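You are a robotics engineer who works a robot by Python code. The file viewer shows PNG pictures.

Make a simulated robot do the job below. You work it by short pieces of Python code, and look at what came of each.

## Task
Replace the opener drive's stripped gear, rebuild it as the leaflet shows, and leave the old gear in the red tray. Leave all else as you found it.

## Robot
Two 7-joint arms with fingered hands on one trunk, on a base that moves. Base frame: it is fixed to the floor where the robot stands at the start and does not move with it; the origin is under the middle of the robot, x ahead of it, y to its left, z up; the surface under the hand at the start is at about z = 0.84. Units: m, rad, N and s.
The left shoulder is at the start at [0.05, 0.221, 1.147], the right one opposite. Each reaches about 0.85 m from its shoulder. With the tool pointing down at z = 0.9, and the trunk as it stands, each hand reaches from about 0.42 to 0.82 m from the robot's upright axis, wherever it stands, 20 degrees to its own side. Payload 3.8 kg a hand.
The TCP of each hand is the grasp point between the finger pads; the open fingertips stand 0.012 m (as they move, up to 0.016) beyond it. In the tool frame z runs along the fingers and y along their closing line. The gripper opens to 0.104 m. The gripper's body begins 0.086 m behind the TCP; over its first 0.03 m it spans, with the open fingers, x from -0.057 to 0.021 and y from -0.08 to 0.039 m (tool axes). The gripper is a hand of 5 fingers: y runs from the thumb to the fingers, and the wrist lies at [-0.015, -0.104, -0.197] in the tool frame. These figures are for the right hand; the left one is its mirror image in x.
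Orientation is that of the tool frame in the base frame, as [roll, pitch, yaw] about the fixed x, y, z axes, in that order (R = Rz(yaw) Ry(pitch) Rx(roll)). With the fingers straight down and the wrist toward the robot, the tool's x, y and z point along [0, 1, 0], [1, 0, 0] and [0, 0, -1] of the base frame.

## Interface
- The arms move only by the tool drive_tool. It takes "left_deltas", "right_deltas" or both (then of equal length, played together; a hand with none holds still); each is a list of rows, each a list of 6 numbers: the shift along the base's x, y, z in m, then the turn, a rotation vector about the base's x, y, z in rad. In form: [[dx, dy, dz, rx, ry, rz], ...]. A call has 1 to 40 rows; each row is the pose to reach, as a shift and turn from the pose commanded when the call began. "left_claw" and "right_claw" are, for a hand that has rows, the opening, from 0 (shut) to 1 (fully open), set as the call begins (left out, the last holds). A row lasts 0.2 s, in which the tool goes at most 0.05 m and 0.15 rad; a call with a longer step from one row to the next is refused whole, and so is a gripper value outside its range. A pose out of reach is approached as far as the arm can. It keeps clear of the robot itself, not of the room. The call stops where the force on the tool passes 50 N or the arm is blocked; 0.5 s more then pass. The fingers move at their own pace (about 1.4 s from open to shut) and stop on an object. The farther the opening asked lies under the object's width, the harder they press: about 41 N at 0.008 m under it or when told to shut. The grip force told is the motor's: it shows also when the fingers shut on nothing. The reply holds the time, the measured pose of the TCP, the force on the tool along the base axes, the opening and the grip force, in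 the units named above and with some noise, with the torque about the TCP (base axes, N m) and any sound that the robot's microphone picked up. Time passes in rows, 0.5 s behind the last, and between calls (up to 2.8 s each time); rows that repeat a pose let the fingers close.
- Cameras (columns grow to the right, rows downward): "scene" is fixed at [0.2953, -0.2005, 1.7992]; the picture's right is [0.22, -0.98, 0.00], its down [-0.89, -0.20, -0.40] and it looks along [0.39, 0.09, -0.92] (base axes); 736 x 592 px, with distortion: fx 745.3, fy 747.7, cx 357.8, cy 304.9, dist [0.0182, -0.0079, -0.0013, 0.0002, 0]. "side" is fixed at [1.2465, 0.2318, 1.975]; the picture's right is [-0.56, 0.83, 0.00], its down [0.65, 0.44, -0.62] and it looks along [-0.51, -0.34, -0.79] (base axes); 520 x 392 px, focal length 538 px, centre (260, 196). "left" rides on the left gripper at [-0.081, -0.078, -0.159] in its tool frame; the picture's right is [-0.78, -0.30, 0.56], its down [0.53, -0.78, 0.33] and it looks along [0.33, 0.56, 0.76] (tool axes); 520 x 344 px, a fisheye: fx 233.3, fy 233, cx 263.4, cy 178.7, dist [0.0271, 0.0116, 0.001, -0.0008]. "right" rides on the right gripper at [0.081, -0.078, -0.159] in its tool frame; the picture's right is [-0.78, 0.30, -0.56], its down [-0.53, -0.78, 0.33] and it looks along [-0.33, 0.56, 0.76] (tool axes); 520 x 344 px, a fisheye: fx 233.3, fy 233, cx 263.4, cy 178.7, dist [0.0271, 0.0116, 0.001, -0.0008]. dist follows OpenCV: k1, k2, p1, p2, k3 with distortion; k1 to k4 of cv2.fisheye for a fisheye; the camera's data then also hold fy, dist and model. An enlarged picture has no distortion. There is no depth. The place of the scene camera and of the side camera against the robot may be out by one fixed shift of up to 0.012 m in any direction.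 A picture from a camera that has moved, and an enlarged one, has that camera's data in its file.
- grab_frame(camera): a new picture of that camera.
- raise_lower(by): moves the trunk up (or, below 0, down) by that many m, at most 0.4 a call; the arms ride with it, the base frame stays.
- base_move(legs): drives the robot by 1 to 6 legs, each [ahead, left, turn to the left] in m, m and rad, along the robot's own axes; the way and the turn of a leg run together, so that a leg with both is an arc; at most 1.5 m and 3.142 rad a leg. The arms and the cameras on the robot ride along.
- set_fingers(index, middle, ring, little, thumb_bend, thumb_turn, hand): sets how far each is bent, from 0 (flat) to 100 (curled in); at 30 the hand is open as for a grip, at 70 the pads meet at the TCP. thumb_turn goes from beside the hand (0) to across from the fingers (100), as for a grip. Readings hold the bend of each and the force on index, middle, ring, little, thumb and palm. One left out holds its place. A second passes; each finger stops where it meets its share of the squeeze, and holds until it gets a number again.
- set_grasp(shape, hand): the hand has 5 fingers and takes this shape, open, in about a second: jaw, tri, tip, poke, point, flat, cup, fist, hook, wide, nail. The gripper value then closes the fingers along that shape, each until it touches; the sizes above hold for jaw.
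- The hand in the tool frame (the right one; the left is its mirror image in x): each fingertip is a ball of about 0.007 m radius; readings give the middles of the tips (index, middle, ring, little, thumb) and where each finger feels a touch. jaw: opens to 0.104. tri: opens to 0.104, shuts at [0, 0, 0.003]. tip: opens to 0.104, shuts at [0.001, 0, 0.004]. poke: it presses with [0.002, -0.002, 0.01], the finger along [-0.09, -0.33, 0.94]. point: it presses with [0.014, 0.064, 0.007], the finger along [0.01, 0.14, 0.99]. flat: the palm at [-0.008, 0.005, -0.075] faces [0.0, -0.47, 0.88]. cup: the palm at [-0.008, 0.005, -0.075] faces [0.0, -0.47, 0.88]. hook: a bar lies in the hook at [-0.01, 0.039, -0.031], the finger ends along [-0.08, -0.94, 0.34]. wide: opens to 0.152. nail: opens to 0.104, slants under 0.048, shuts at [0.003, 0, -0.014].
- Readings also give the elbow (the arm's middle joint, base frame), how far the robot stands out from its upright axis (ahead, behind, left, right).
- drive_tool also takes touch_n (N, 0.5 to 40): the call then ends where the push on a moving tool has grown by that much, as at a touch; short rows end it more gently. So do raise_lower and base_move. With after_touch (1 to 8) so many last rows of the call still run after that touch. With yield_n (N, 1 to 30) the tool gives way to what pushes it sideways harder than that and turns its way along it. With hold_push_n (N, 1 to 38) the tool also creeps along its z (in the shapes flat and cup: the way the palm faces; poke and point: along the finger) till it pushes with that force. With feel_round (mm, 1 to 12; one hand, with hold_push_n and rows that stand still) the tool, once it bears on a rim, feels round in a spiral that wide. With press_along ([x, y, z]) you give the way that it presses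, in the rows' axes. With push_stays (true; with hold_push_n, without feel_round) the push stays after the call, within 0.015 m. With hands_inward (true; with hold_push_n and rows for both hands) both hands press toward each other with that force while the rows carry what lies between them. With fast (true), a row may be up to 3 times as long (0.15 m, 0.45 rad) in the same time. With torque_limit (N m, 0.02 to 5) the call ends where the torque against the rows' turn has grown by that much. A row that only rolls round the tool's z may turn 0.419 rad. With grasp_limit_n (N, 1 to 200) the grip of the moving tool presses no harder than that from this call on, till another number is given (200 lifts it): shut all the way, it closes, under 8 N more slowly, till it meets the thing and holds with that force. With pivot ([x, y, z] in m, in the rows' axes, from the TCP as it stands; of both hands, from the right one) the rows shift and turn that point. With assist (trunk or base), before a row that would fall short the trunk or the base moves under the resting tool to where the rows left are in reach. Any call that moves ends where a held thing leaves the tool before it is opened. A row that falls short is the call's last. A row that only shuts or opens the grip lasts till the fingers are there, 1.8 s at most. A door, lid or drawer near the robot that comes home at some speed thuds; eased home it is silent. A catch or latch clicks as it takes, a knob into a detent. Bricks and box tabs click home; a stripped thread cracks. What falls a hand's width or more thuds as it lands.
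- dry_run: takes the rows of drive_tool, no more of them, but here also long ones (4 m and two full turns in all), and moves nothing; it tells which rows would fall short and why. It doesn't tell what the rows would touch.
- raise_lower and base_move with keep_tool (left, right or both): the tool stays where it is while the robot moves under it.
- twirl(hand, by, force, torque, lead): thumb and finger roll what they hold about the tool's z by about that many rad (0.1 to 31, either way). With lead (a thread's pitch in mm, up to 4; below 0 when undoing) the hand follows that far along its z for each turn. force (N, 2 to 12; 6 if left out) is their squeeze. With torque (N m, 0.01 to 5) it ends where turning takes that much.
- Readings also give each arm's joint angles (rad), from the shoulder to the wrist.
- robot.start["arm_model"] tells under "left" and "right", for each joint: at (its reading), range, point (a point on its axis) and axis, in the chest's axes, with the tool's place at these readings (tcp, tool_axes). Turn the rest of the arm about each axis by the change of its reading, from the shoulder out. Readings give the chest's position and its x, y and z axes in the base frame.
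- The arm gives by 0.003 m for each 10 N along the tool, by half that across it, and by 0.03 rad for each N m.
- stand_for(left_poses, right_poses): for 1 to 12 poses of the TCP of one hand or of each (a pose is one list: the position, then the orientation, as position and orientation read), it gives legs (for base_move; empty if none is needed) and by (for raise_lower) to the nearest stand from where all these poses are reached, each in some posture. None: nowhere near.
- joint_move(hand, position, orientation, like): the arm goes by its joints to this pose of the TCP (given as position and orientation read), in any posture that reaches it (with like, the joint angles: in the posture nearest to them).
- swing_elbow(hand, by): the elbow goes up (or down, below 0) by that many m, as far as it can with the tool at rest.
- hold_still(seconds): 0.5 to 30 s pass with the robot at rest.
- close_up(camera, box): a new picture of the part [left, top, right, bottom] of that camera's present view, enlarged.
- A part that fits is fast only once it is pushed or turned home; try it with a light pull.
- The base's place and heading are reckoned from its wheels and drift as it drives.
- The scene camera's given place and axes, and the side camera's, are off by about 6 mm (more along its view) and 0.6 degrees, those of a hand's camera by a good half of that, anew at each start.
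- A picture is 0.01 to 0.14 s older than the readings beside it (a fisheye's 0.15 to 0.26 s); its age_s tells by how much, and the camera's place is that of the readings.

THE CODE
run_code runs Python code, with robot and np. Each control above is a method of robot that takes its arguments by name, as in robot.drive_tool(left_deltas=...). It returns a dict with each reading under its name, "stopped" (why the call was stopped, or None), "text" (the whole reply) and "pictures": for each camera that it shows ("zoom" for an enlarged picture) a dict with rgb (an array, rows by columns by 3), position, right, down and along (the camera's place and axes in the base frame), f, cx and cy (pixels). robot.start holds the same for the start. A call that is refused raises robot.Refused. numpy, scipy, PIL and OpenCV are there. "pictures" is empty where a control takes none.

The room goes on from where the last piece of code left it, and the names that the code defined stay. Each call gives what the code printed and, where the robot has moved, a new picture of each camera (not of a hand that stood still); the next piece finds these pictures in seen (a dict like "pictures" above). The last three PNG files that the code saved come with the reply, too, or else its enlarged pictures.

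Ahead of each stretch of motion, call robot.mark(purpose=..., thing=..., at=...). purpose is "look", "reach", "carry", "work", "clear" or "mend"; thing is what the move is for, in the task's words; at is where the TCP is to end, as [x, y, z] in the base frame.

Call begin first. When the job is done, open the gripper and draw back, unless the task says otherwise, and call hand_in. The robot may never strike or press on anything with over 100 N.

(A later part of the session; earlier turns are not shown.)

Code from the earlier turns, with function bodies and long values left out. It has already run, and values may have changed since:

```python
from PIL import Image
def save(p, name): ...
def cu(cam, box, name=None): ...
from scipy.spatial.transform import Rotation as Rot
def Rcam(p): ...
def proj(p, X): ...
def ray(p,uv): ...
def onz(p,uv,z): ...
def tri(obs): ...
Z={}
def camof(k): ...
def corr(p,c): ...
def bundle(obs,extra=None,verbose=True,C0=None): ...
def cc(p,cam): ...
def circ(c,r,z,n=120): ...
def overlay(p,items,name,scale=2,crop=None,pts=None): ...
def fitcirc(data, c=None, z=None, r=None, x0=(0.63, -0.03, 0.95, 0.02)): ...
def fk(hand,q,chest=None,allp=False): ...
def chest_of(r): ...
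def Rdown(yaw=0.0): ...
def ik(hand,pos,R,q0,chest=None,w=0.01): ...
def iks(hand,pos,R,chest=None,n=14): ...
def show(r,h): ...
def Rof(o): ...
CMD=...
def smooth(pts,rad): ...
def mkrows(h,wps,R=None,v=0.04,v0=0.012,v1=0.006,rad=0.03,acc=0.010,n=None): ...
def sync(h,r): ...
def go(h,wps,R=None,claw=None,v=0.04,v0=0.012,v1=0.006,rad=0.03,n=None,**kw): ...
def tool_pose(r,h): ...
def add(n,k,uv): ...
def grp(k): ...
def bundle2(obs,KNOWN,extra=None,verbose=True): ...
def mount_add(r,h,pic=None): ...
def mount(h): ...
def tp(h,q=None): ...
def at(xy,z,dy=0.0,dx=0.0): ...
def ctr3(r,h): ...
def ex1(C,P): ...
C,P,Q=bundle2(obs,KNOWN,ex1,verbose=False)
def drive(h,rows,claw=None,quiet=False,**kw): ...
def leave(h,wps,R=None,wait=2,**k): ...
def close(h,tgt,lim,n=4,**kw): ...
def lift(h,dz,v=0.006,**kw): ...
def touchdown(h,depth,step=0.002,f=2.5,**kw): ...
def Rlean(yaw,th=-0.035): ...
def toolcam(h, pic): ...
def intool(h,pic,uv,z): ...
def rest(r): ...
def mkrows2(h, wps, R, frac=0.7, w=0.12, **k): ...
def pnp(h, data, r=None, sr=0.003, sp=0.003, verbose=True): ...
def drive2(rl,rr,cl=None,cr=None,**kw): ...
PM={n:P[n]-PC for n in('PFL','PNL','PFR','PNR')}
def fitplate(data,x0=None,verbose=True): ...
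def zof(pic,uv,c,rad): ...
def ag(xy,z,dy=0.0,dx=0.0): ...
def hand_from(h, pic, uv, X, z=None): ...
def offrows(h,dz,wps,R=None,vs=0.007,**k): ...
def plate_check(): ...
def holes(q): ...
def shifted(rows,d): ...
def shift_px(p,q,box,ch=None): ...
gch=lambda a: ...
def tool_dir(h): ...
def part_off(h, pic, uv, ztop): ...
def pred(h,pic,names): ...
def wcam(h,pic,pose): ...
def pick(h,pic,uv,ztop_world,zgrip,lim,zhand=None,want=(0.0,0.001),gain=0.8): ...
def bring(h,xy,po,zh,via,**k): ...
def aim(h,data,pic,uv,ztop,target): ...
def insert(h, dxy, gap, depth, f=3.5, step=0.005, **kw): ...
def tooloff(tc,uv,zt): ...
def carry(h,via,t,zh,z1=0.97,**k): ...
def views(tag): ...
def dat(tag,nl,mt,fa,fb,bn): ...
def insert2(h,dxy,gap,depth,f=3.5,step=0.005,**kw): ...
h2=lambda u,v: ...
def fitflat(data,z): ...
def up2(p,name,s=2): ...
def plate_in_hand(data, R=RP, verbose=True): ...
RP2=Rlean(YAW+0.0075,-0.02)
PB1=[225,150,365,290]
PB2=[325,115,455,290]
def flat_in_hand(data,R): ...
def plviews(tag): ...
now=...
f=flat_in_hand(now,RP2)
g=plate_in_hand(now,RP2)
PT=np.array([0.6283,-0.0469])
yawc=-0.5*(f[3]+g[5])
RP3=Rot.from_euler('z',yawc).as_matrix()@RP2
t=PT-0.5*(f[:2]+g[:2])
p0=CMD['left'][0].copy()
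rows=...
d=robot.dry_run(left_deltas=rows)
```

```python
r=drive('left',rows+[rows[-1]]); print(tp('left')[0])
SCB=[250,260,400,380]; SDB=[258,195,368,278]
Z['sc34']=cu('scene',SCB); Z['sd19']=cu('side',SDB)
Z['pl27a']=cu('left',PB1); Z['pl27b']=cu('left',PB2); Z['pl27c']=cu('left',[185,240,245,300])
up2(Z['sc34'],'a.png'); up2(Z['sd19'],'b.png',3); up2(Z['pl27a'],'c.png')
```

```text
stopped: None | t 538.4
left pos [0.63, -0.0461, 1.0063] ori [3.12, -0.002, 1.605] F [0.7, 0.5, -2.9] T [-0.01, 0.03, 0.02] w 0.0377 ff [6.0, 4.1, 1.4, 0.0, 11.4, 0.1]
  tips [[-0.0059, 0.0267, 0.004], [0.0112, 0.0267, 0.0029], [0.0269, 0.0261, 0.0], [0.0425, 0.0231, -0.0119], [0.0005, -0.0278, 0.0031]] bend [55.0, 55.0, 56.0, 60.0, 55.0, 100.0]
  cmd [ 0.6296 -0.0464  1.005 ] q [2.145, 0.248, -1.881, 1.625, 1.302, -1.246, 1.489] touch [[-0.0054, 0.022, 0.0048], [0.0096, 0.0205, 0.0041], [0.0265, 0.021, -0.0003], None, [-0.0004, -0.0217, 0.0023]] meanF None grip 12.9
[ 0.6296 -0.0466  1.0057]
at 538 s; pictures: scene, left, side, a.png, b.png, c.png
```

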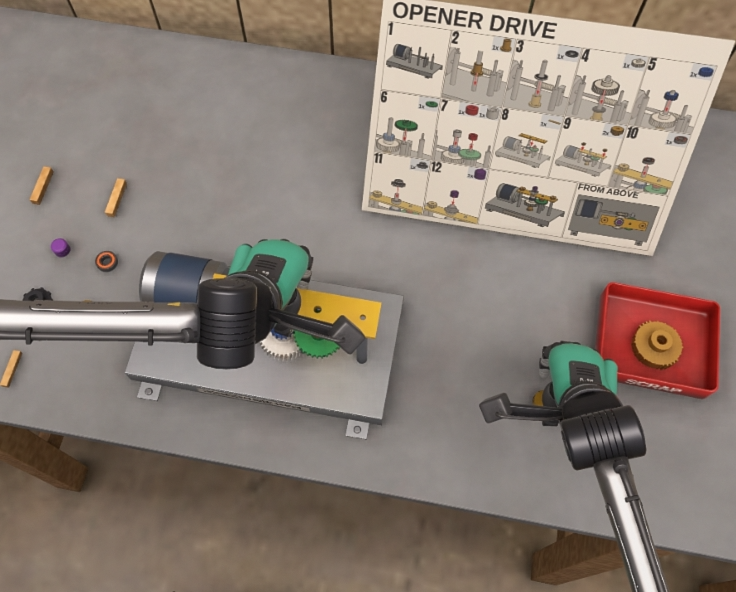

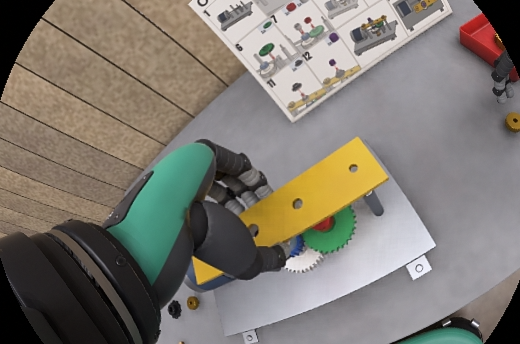

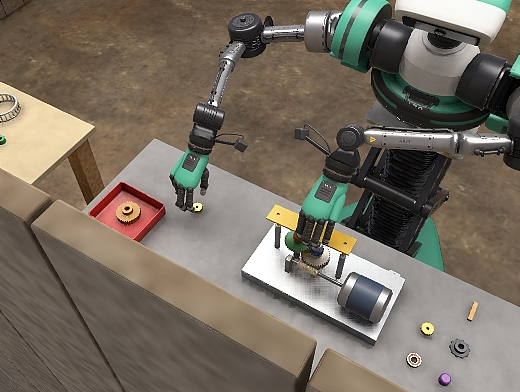

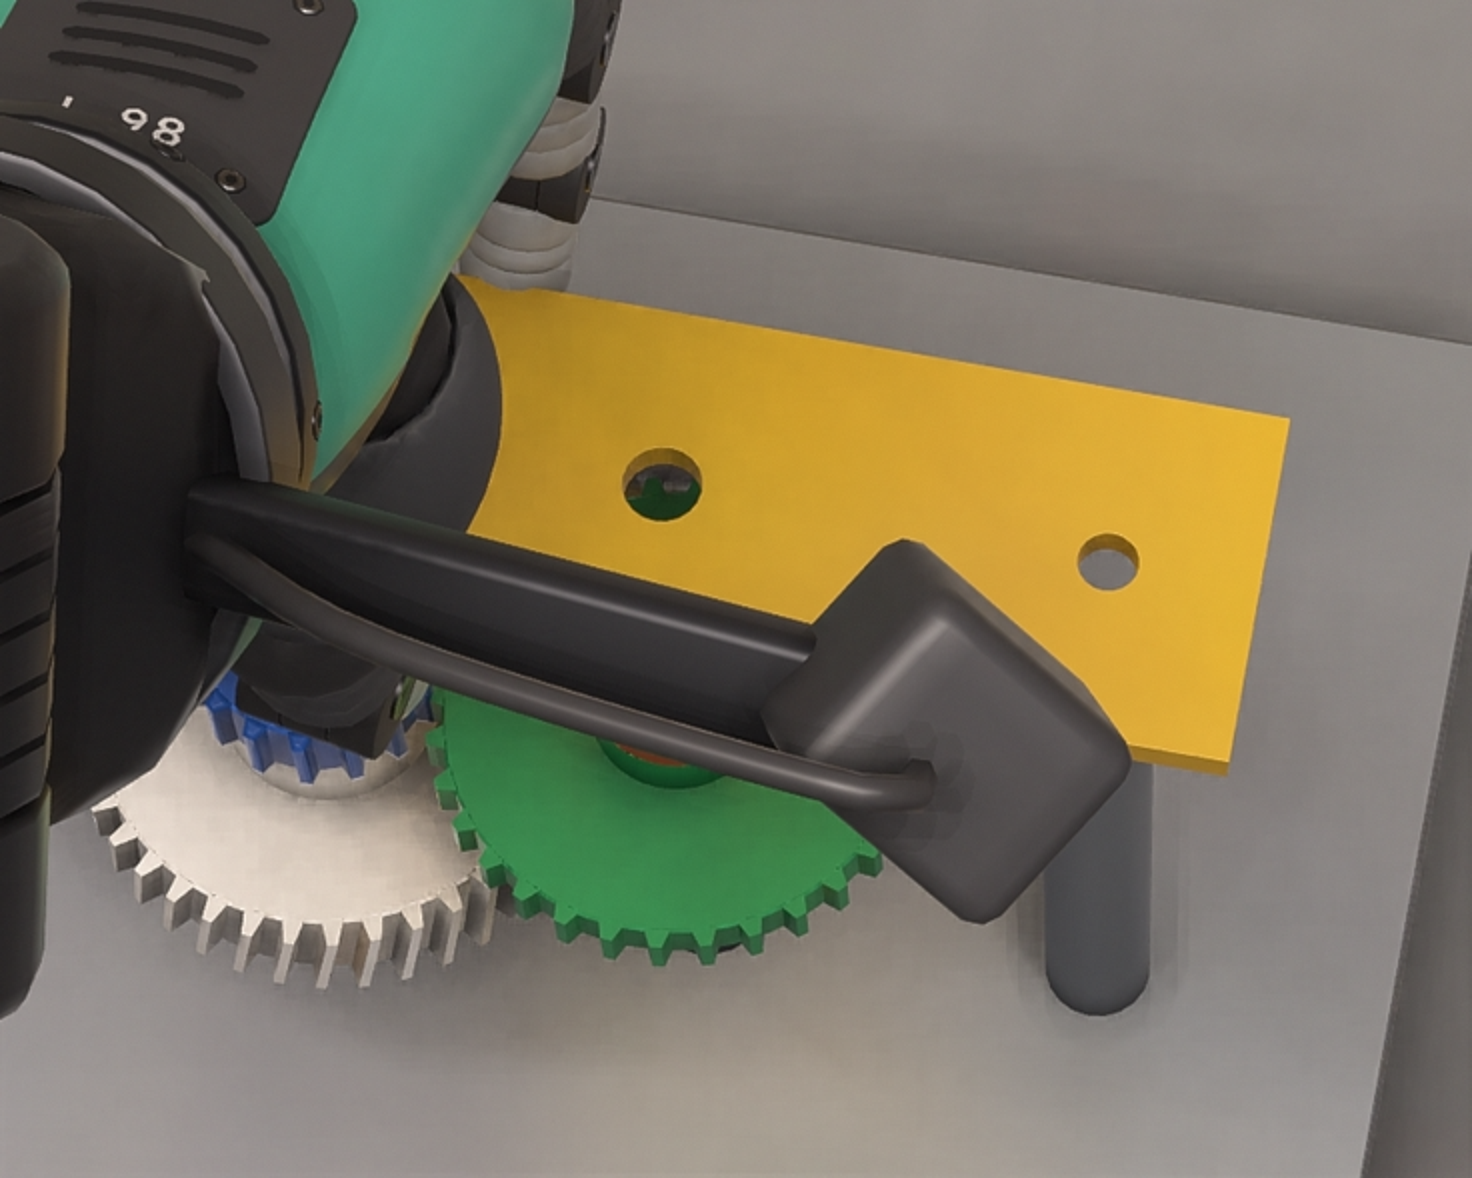

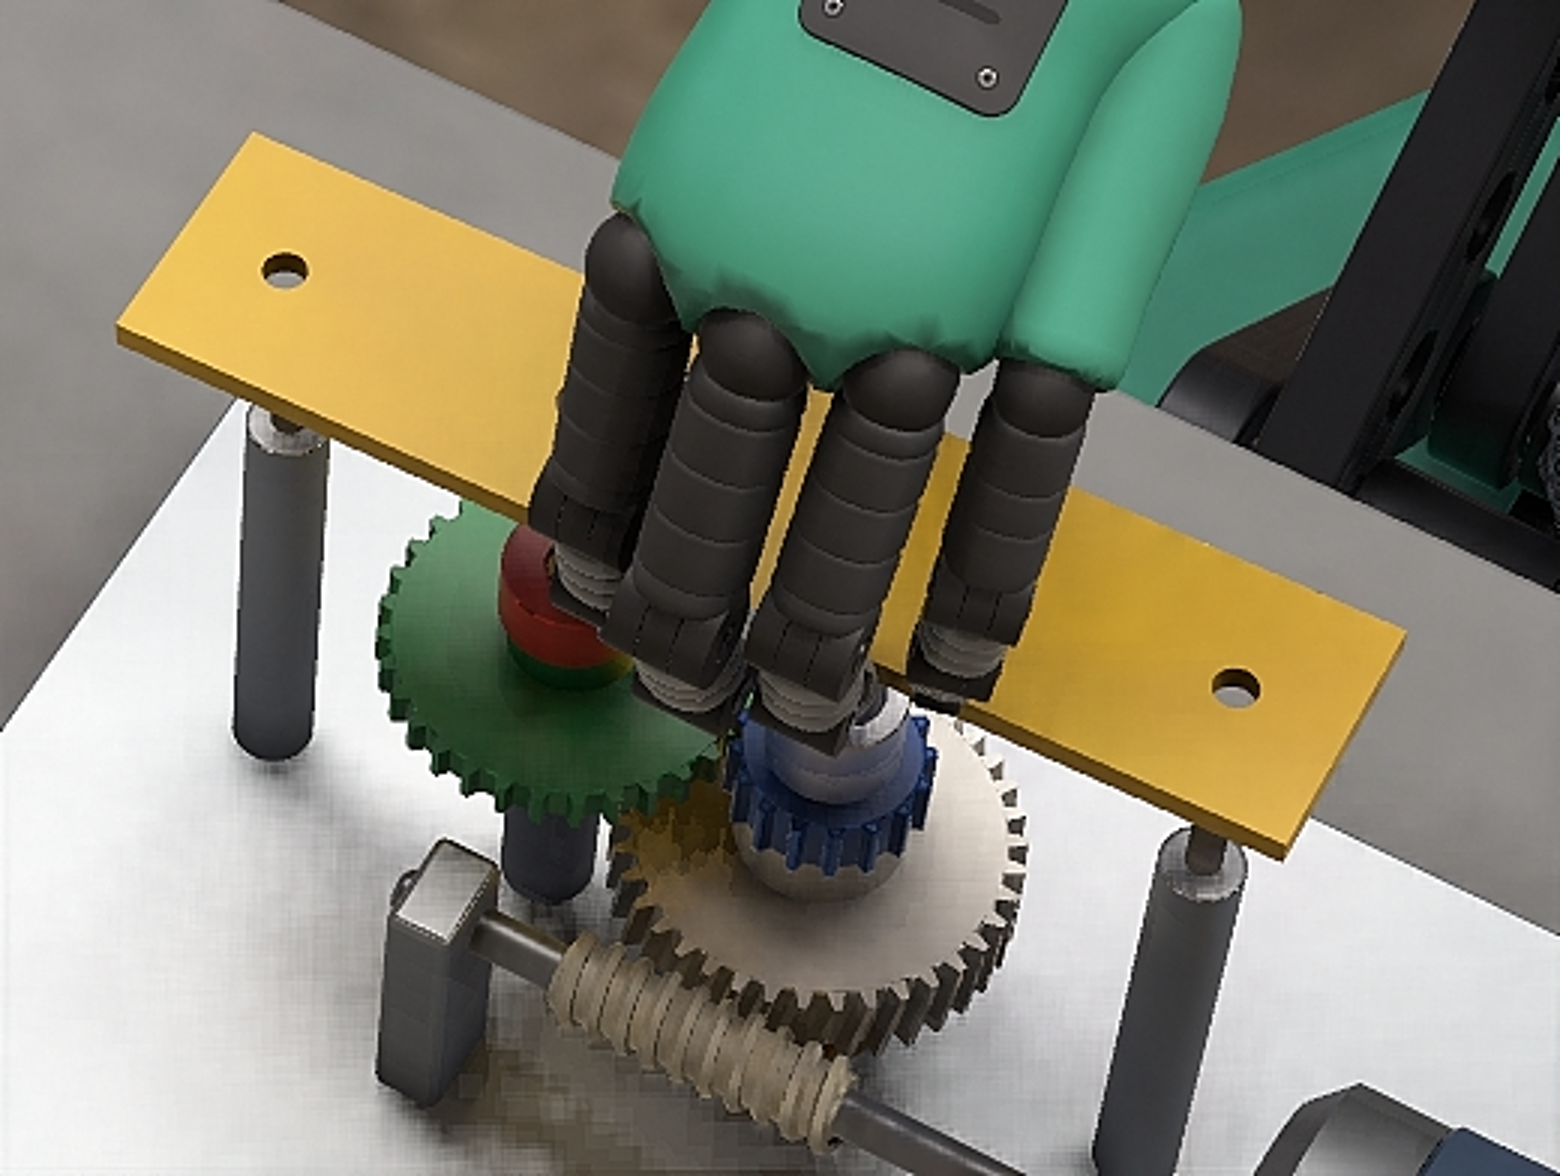

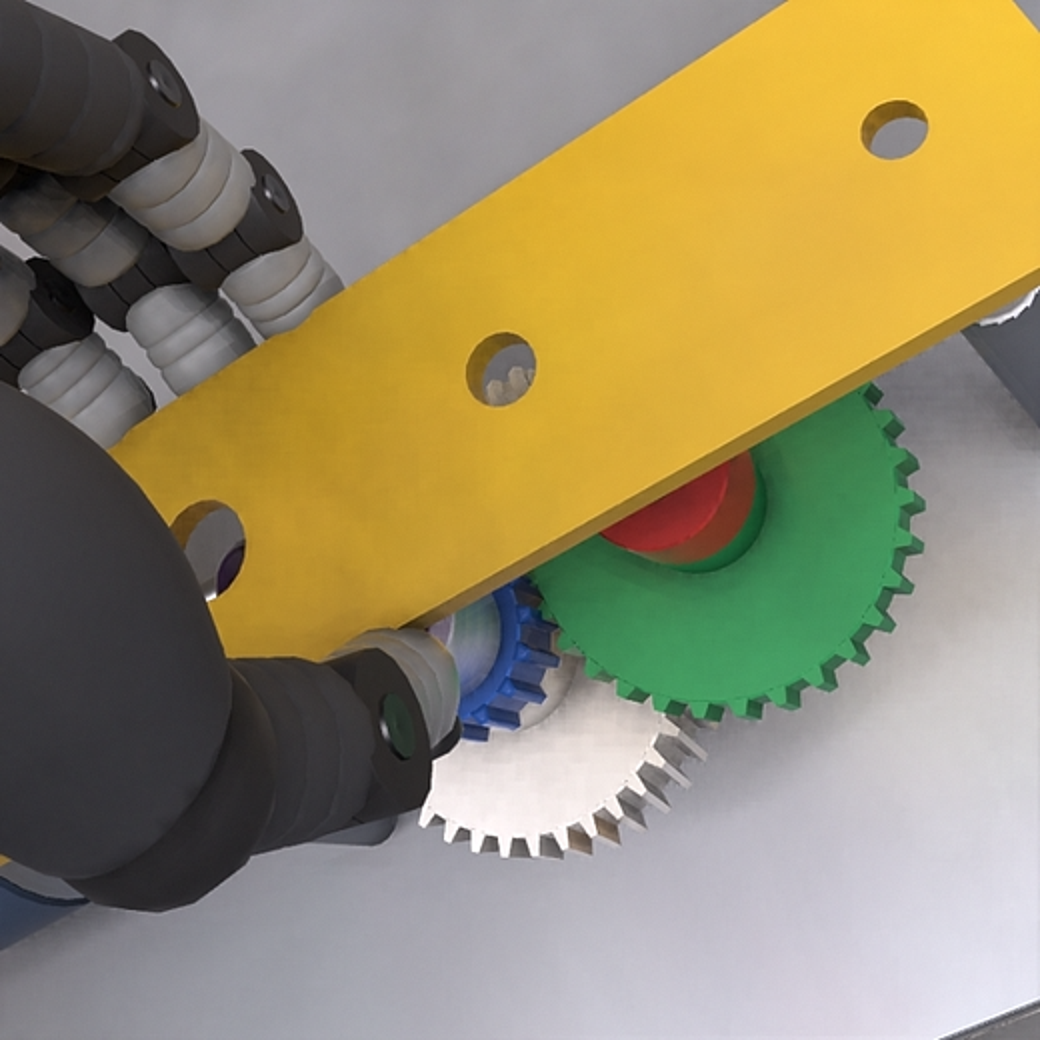

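```python
h3=lambda u,v:((u+0.5)/3-0.5,(v+0.5)/3-0.5)
sc=cc(Z['sc34'],'scene'); sd=cc(Z['sd19'],'side')
ds=[(sc,'PFR',h2(1289,419)),(sc,'PNR',h2(1229,762)),(sc,'HR',h2(1108.5,561.5)),(sc,'HI',h2(662.5,484))]
dd=[(sd,'PNR',h3(253,131)),(sd,'PFR',h3(117,323)),(sd,'HR',h3(285,270)),(sd,'HL',h3(1236,687.5)),(sd,'PNL',h3(1406,633)),(sd,'PFL',h3(1286,845))]
def report(v):
    Rp=Rot.from_rotvec(v[3:]).as_matrix()
    for n,tg in (('HL',P['NL']),('HM',P['MT']),('HI',P['ID']),('HR',P['NR'])):
        X=v[:3]+Rp@(PM[n]+[0,0,-0.004]); print(n,'bottom',np.round(X,4),'needs',np.round((tg-X)*1000,1))
v=fitplate(ds+dd,np.r_[PT,1.005,0,0,0]); report(v)
print(tri([(sc,h2(1108.5,561.5)),(sd,h3(285,270))]))
Z['sc35']=cu('scene',[190,255,252,305]); up2(Z['sc35'],'a.png'); up2(Z['pl27b'],'b.png'); save(Z['pl27c'],'c.png')
print(proj(cc(Z['sc35'],'scene'),v[:3]+Rot.from_rotvec(v[3:]).as_matrix()@PM['PFL'])*2)
```

```text
plate [ 0.6293 -0.0478  1.0051  0.0332 -0.0199  0.0117] sd [0.0002 0.0001 0.0003 0.0041 0.0133 0.0024] res [-0.1 -0.4 -0.6 -0.5 -0.2  0.8  0.1  0.2 -0.   0.5 -0.4 -0.3 -0.1 -0.2 -0.1  0.1 -0.7 -0.7 -0.2  0.2]
HL bottom [0.6244 0.0333 1.0037] needs [ -0.1   0.8 -24.2]
HM bottom [ 0.6285 -0.0286  1.0017] needs [-0.9  0.8 -5.2]
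HI bottom [ 0.6311 -0.0756  1.0002] needs [ -1.4   0.7 -32.1]
HR bottom [ 0.634  -0.1285  0.9985] needs [ -2.1   0.7 -19. ]
(array([ 0.634 , -0.1286,  1.0026]), [0.1, 0.1])
[[573.7499 441.9562]]
at 538 s; pictures: a.png, b.png, c.png
```

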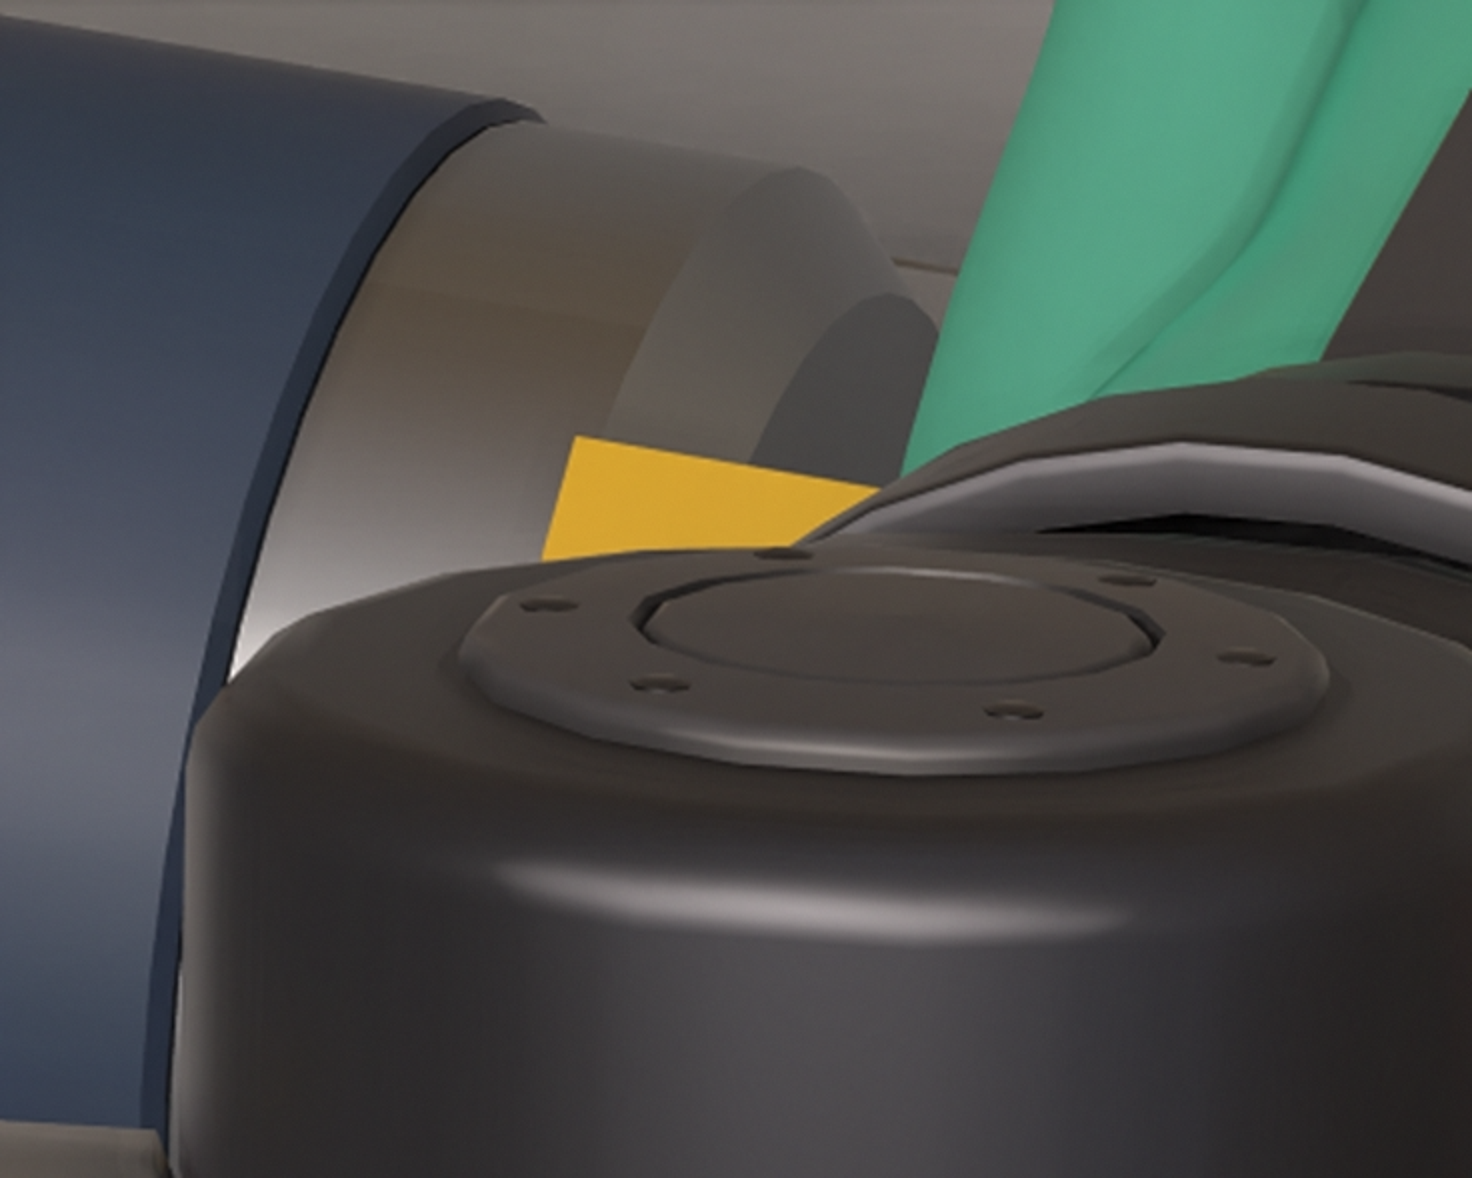

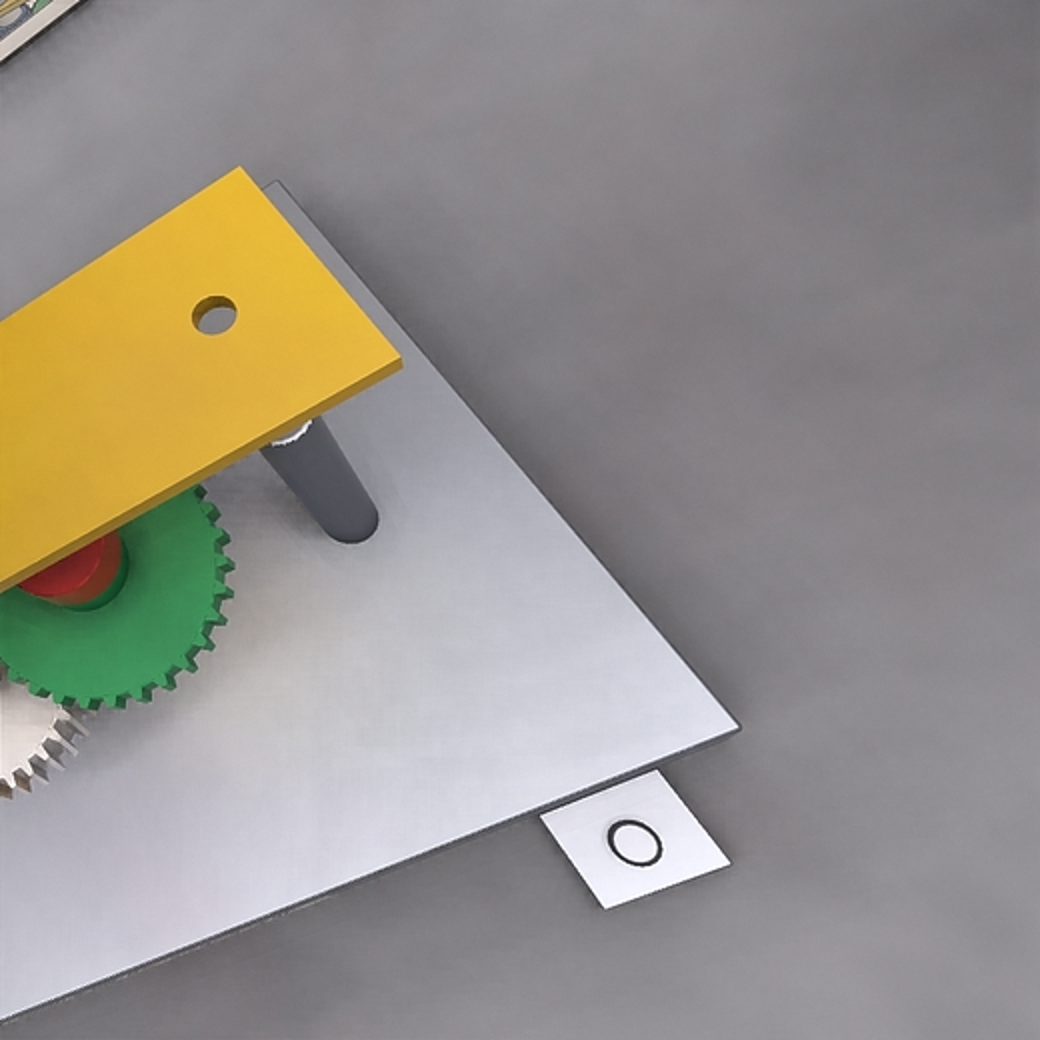

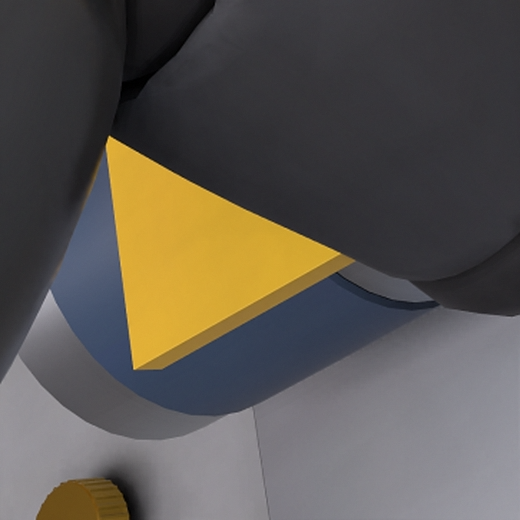

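```python
v=fitplate(ds+dd+[(cc(Z['sc35'],'scene'),'PFL',h2(576,435))],np.r_[PT,1.005,0,0,0]); report(v)
rv=np.array([-0.9*v[3],0.0,-v[5]]); dxy=PT-v[:2]; print(rv,dxy)
rows=[[float(dxy[0]*f),float(dxy[1]*f),-z]+(rv*f).tolist() for f,z in ((0.5,0.001),(1,0.0025),(1,0.003),(1,0.003))]
r=drive('left',rows); print(tp('left')[0])
def plext(tag):
    Z[tag+'s']=cu('scene',SCB); Z[tag+'d']=cu('side',SDB); Z[tag+'l']=cu('scene',[190,255,252,305]); Z[tag+'a']=cu('left',PB1)
    up2(Z[tag+'s'],'a.png'); up2(Z[tag+'d'],'b.png',3)
    a=np.asarray(Z[tag+'l']['rgb']).astype(np.uint8)[:520,:520]; b=np.asarray(Z[tag+'a']['rgb']).astype(np.uint8)
    Image.fromarray(np.hstack([a,b])).save('c.png')
plext('pl28')
```

```text
plate [ 0.6294 -0.0478  1.0052  0.0349 -0.0196  0.0102] sd [0.0001 0.0001 0.0002 0.0021 0.0125 0.001 ] res [ 0.1 -0.2 -0.7 -0.4 -0.1  0.8  0.2 -0.2  0.1  0.5 -0.4 -0.3 -0.1 -0.3 -0.3  0.2 -0.8 -0.6 -0.5  0.2 -0.2  0.1]
HL bottom [0.6247 0.0333 1.004 ] needs [ -0.4   0.8 -24.5]
HM bottom [ 0.6287 -0.0286  1.0019] needs [-1.   0.8 -5.4]
HI bottom [ 0.6312 -0.0756  1.0003] needs [ -1.5   0.7 -32.2]
HR bottom [ 0.634  -0.1285  0.9985] needs [ -2.1   0.7 -19. ]
[-0.0314  0.     -0.0102] [-0.0011  0.0009]
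stopped: None | t 539.3
left pos [0.629, -0.0448, 1.0021] ori [3.122, 0.027, 1.594] F [-0.2, 0.3, -3.4] T [0.0, 0.0, 0.02] w 0.0377 ff [6.0, 4.1, 1.2, 0.0, 11.4, 0.0]
  tips [[-0.0059, 0.0267, 0.004], [0.0112, 0.0267, 0.0029], [0.0269, 0.0261, 0.0], [0.0425, 0.0231, -0.0119], [0.0005, -0.0278, 0.0031]] bend [55.0, 55.0, 56.0, 60.0, 55.0, 100.0]
  cmd [ 0.6285 -0.0455  1.002 ] q [2.136, 0.278, -1.878, 1.651, 1.29, -1.218, 1.494] touch [[-0.0056, 0.0226, 0.0036], [0.0102, 0.0214, 0.0043], [0.0269, 0.0219, -0.0003], None, [0.0011, -0.0224, 0.0032]] meanF None grip 13.3
[ 0.6301 -0.0454  1.0036]
at 539 s; pictures: scene, side, a.png, b.png, c.png
```

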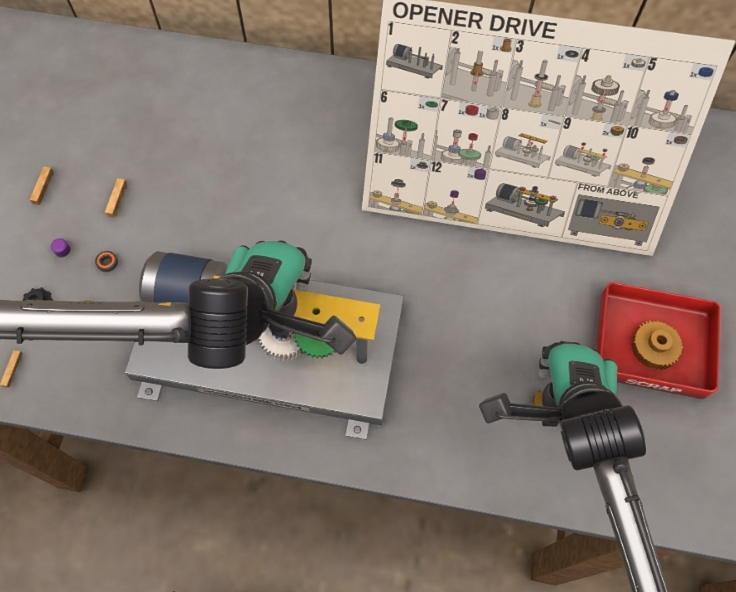

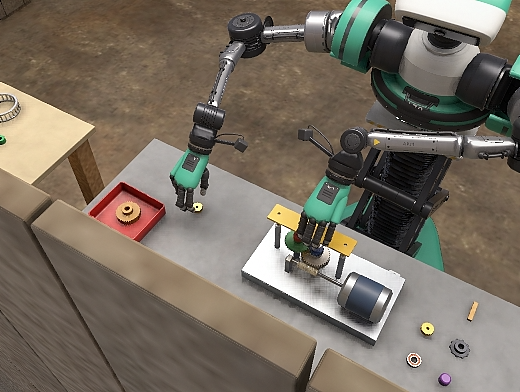

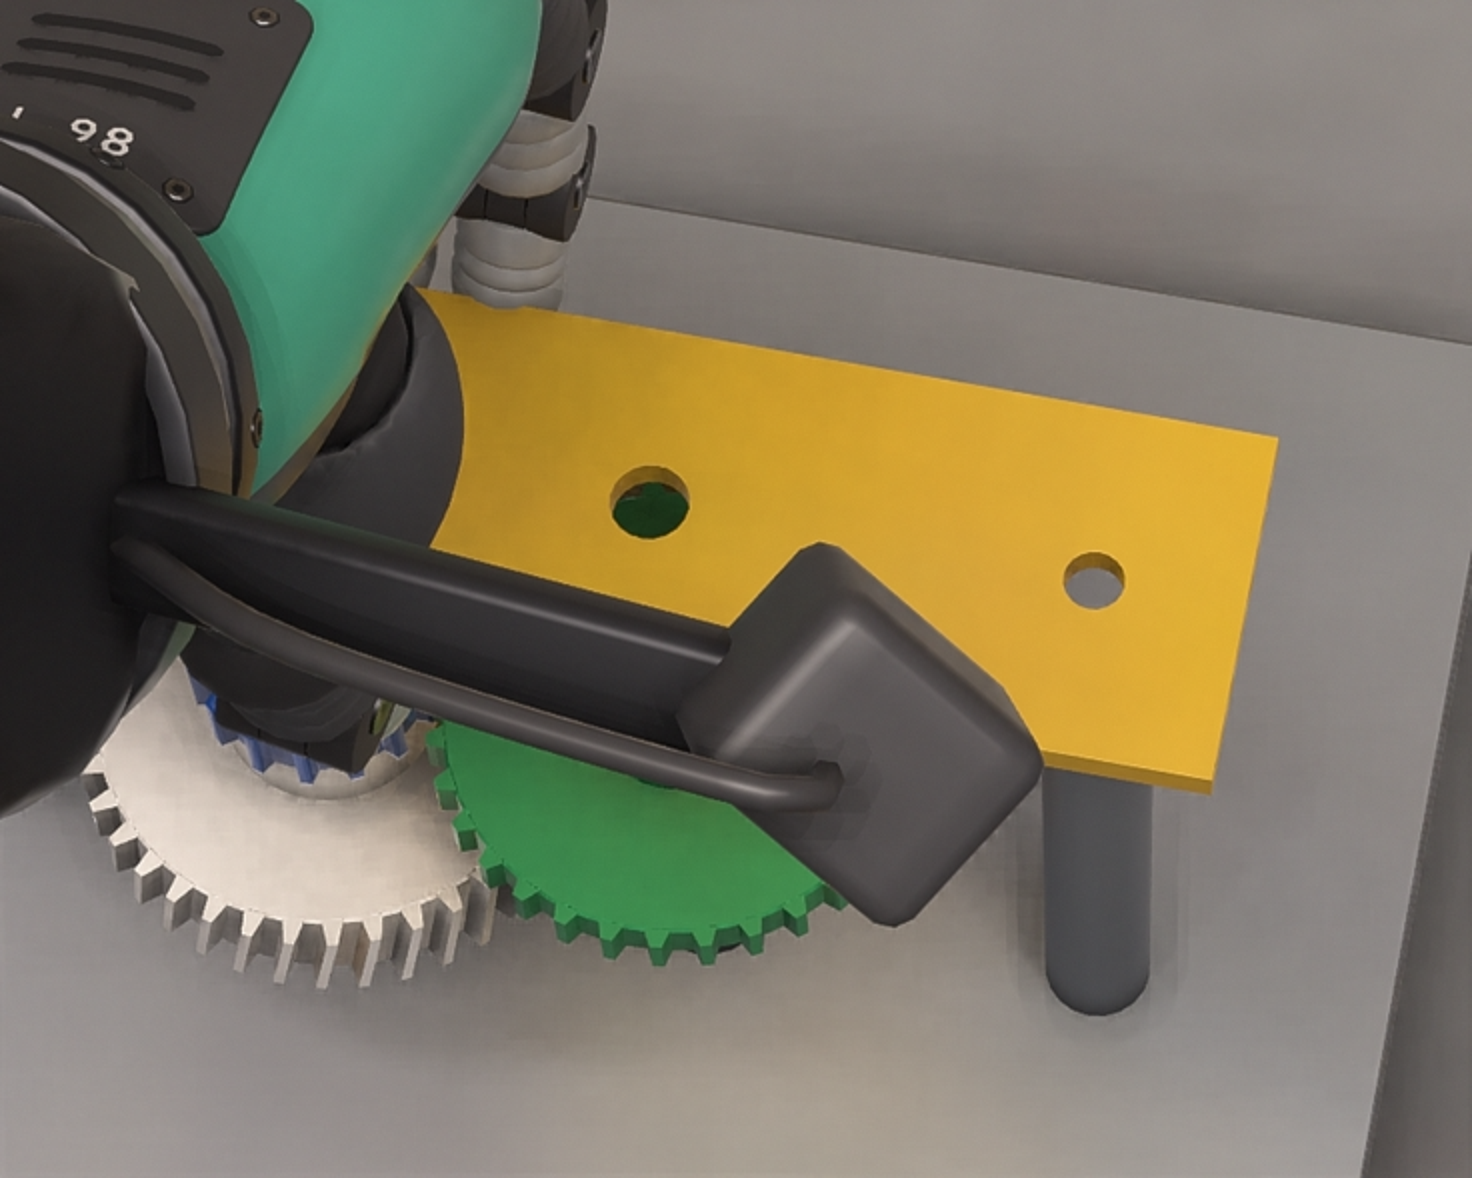

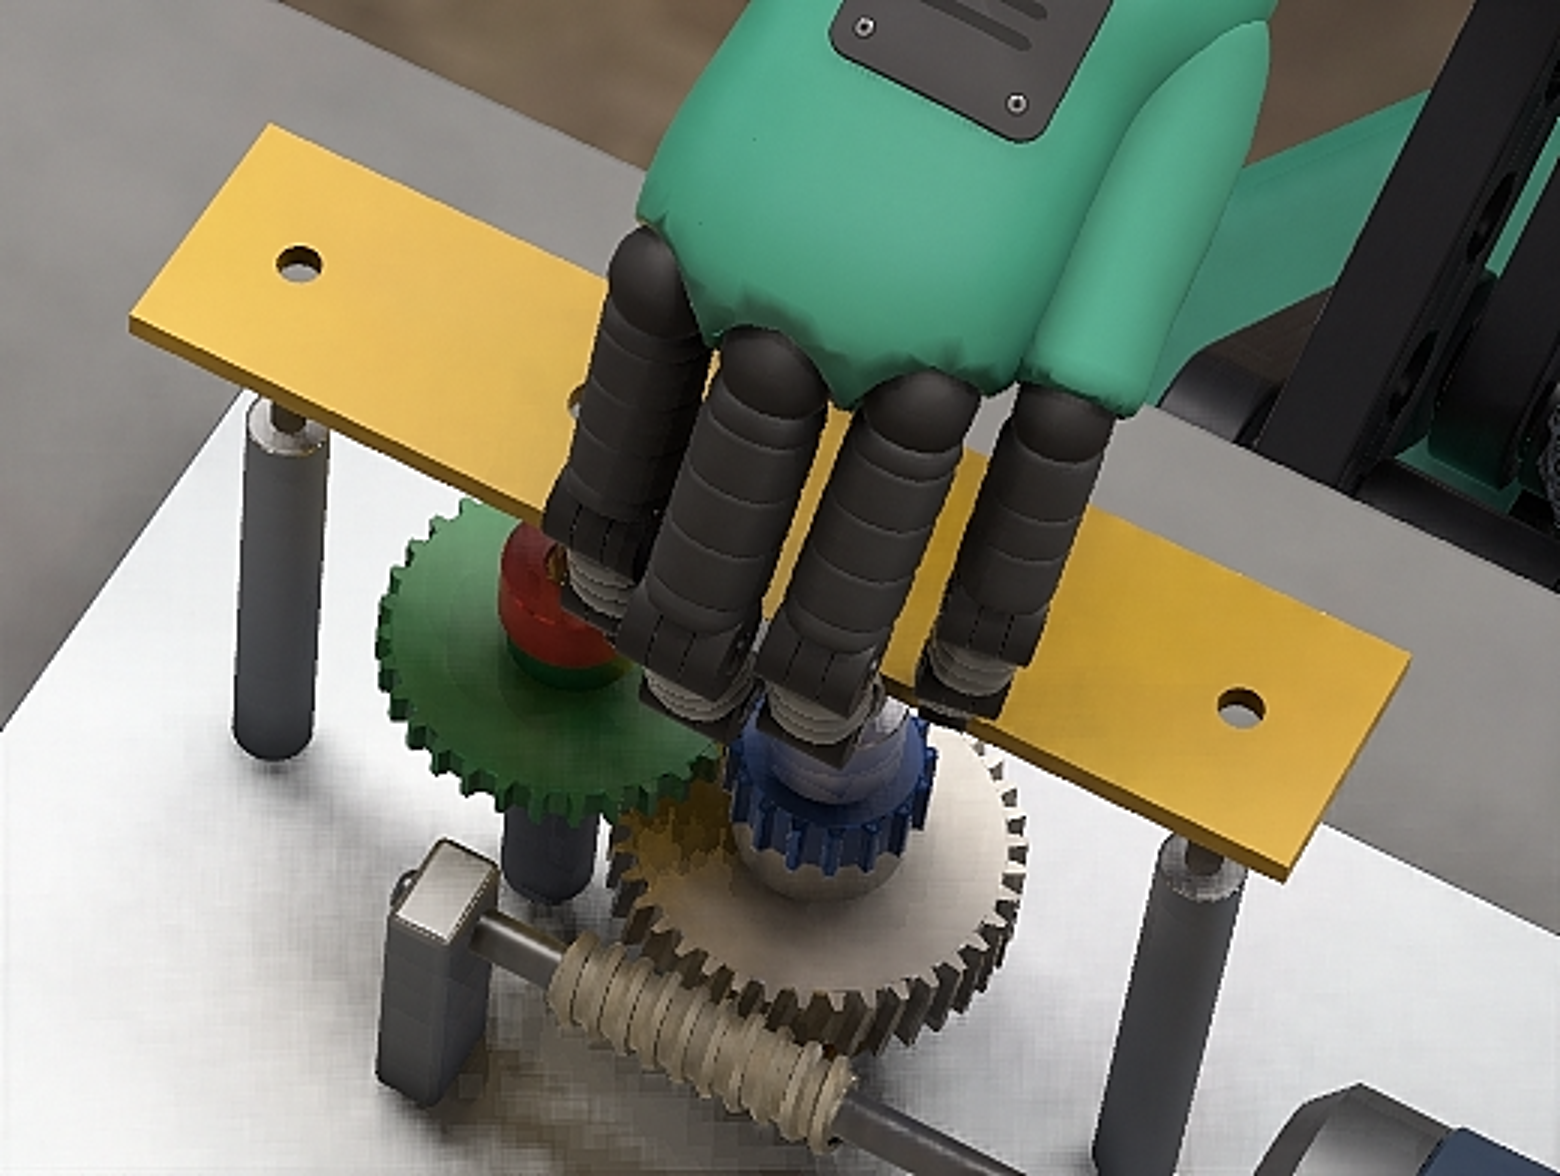

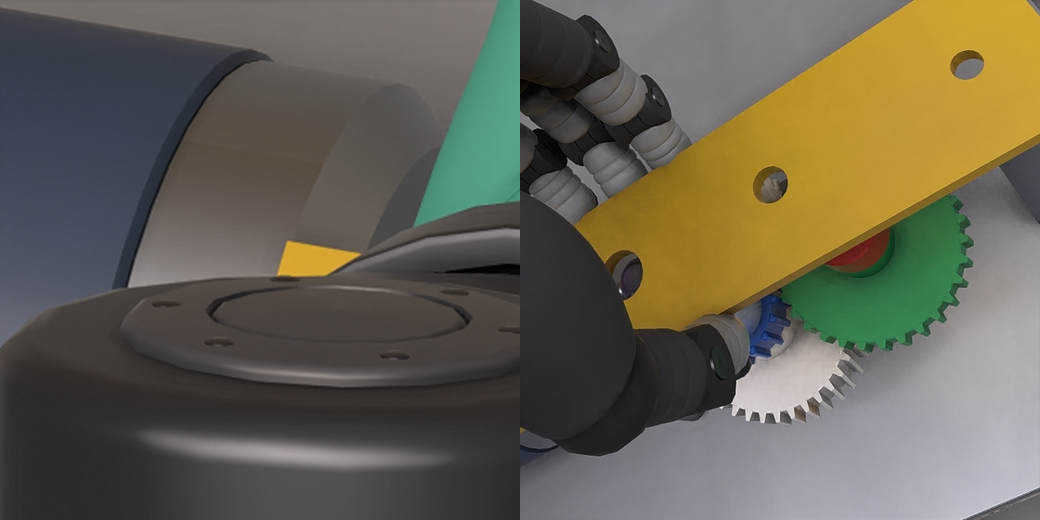

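```python
def plfit(tag,S,D,L=None,z0=1.0):
    sc=cc(Z[tag+'s'],'scene'); sd=cc(Z[tag+'d'],'side')
    data=[(sc,n,h2(*uv)) for n,uv in S.items()]+[(sd,n,h3(*uv)) for n,uv in D.items()]
    if L is not None: data.append((cc(Z[tag+'l'],'scene'),'PFL',L))
    v=fitplate(data,np.r_[PT,z0,0,0,0]); report(v); return v
v=plfit('pl28',dict(PFR=(1278,437),PNR=(1214,780),HR=(1094,580),HI=(650,502)),dict(PNR=(269,123),PFR=(129,316),HR=(299,263.5),HL=(1241.5,707),PNL=(1411,655),PFL=(1288,868)),(286.5,240))
```

```text
plate [ 0.628  -0.0466  1.0027  0.009  -0.0153 -0.0016] sd [0.0001 0.0001 0.0002 0.0021 0.0124 0.001 ] res [-0.2  0.1 -1.3 -0.5  0.2  0.5  0.3 -0.5 -0.   0.7  0.1 -0.7 -0.1  0.2 -0.4  0.1 -0.7 -0.6 -0.4 -0.3  0.   0.2]
HL bottom [0.6242 0.0344 0.9993] needs [  0.1  -0.3 -19.9]
HM bottom [ 0.6275 -0.0275  0.9988] needs [ 0.2 -0.3 -2.3]
HI bottom [ 0.6295 -0.0746  0.9984] needs [  0.2  -0.3 -30.3]
HR bottom [ 0.6316 -0.1275  0.998 ] needs [  0.3  -0.3 -18.5]
at 539 s; pictures: none, as the robot has not moved
```

```python
rows=[[0.0002,-0.0002,-z,-0.003,0,0.001] for z in (0.001,0.003,0.005,0.008,0.012,0.015,0.0165)]
r=drive('left',rows,touch_n=2.5); print(tp('left')[0])
plext('pl29')
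```

```text
stopped: None | t 541.0
left pos [0.628, -0.0446, 0.9871] ori [3.122, 0.037, 1.594] F [-0.8, -0.1, -2.7] T [0.03, 0.0, 0.01] w 0.0377 ff [6.0, 4.2, 1.3, 0.0, 11.4, 0.1]
  tips [[-0.0059, 0.0267, 0.004], [0.0112, 0.0267, 0.0029], [0.0269, 0.0261, 0.0], [0.0425, 0.0231, -0.0119], [0.0005, -0.0278, 0.0031]] bend [55.0, 55.0, 56.0, 60.0, 55.0, 100.0]
  cmd [ 0.6287 -0.0457  0.9855] q [2.108, 0.279, -1.892, 1.663, 1.253, -1.199, 1.525] touch [[-0.0062, 0.0227, 0.0041], [0.0094, 0.0211, 0.0039], [0.0267, 0.0206, 0.0002], None, [0.0006, -0.0219, 0.0027]] meanF None grip 13.2
[ 0.6279 -0.0459  0.9862]
at 541 s; pictures: scene, left, side, a.png, b.png, c.png
```

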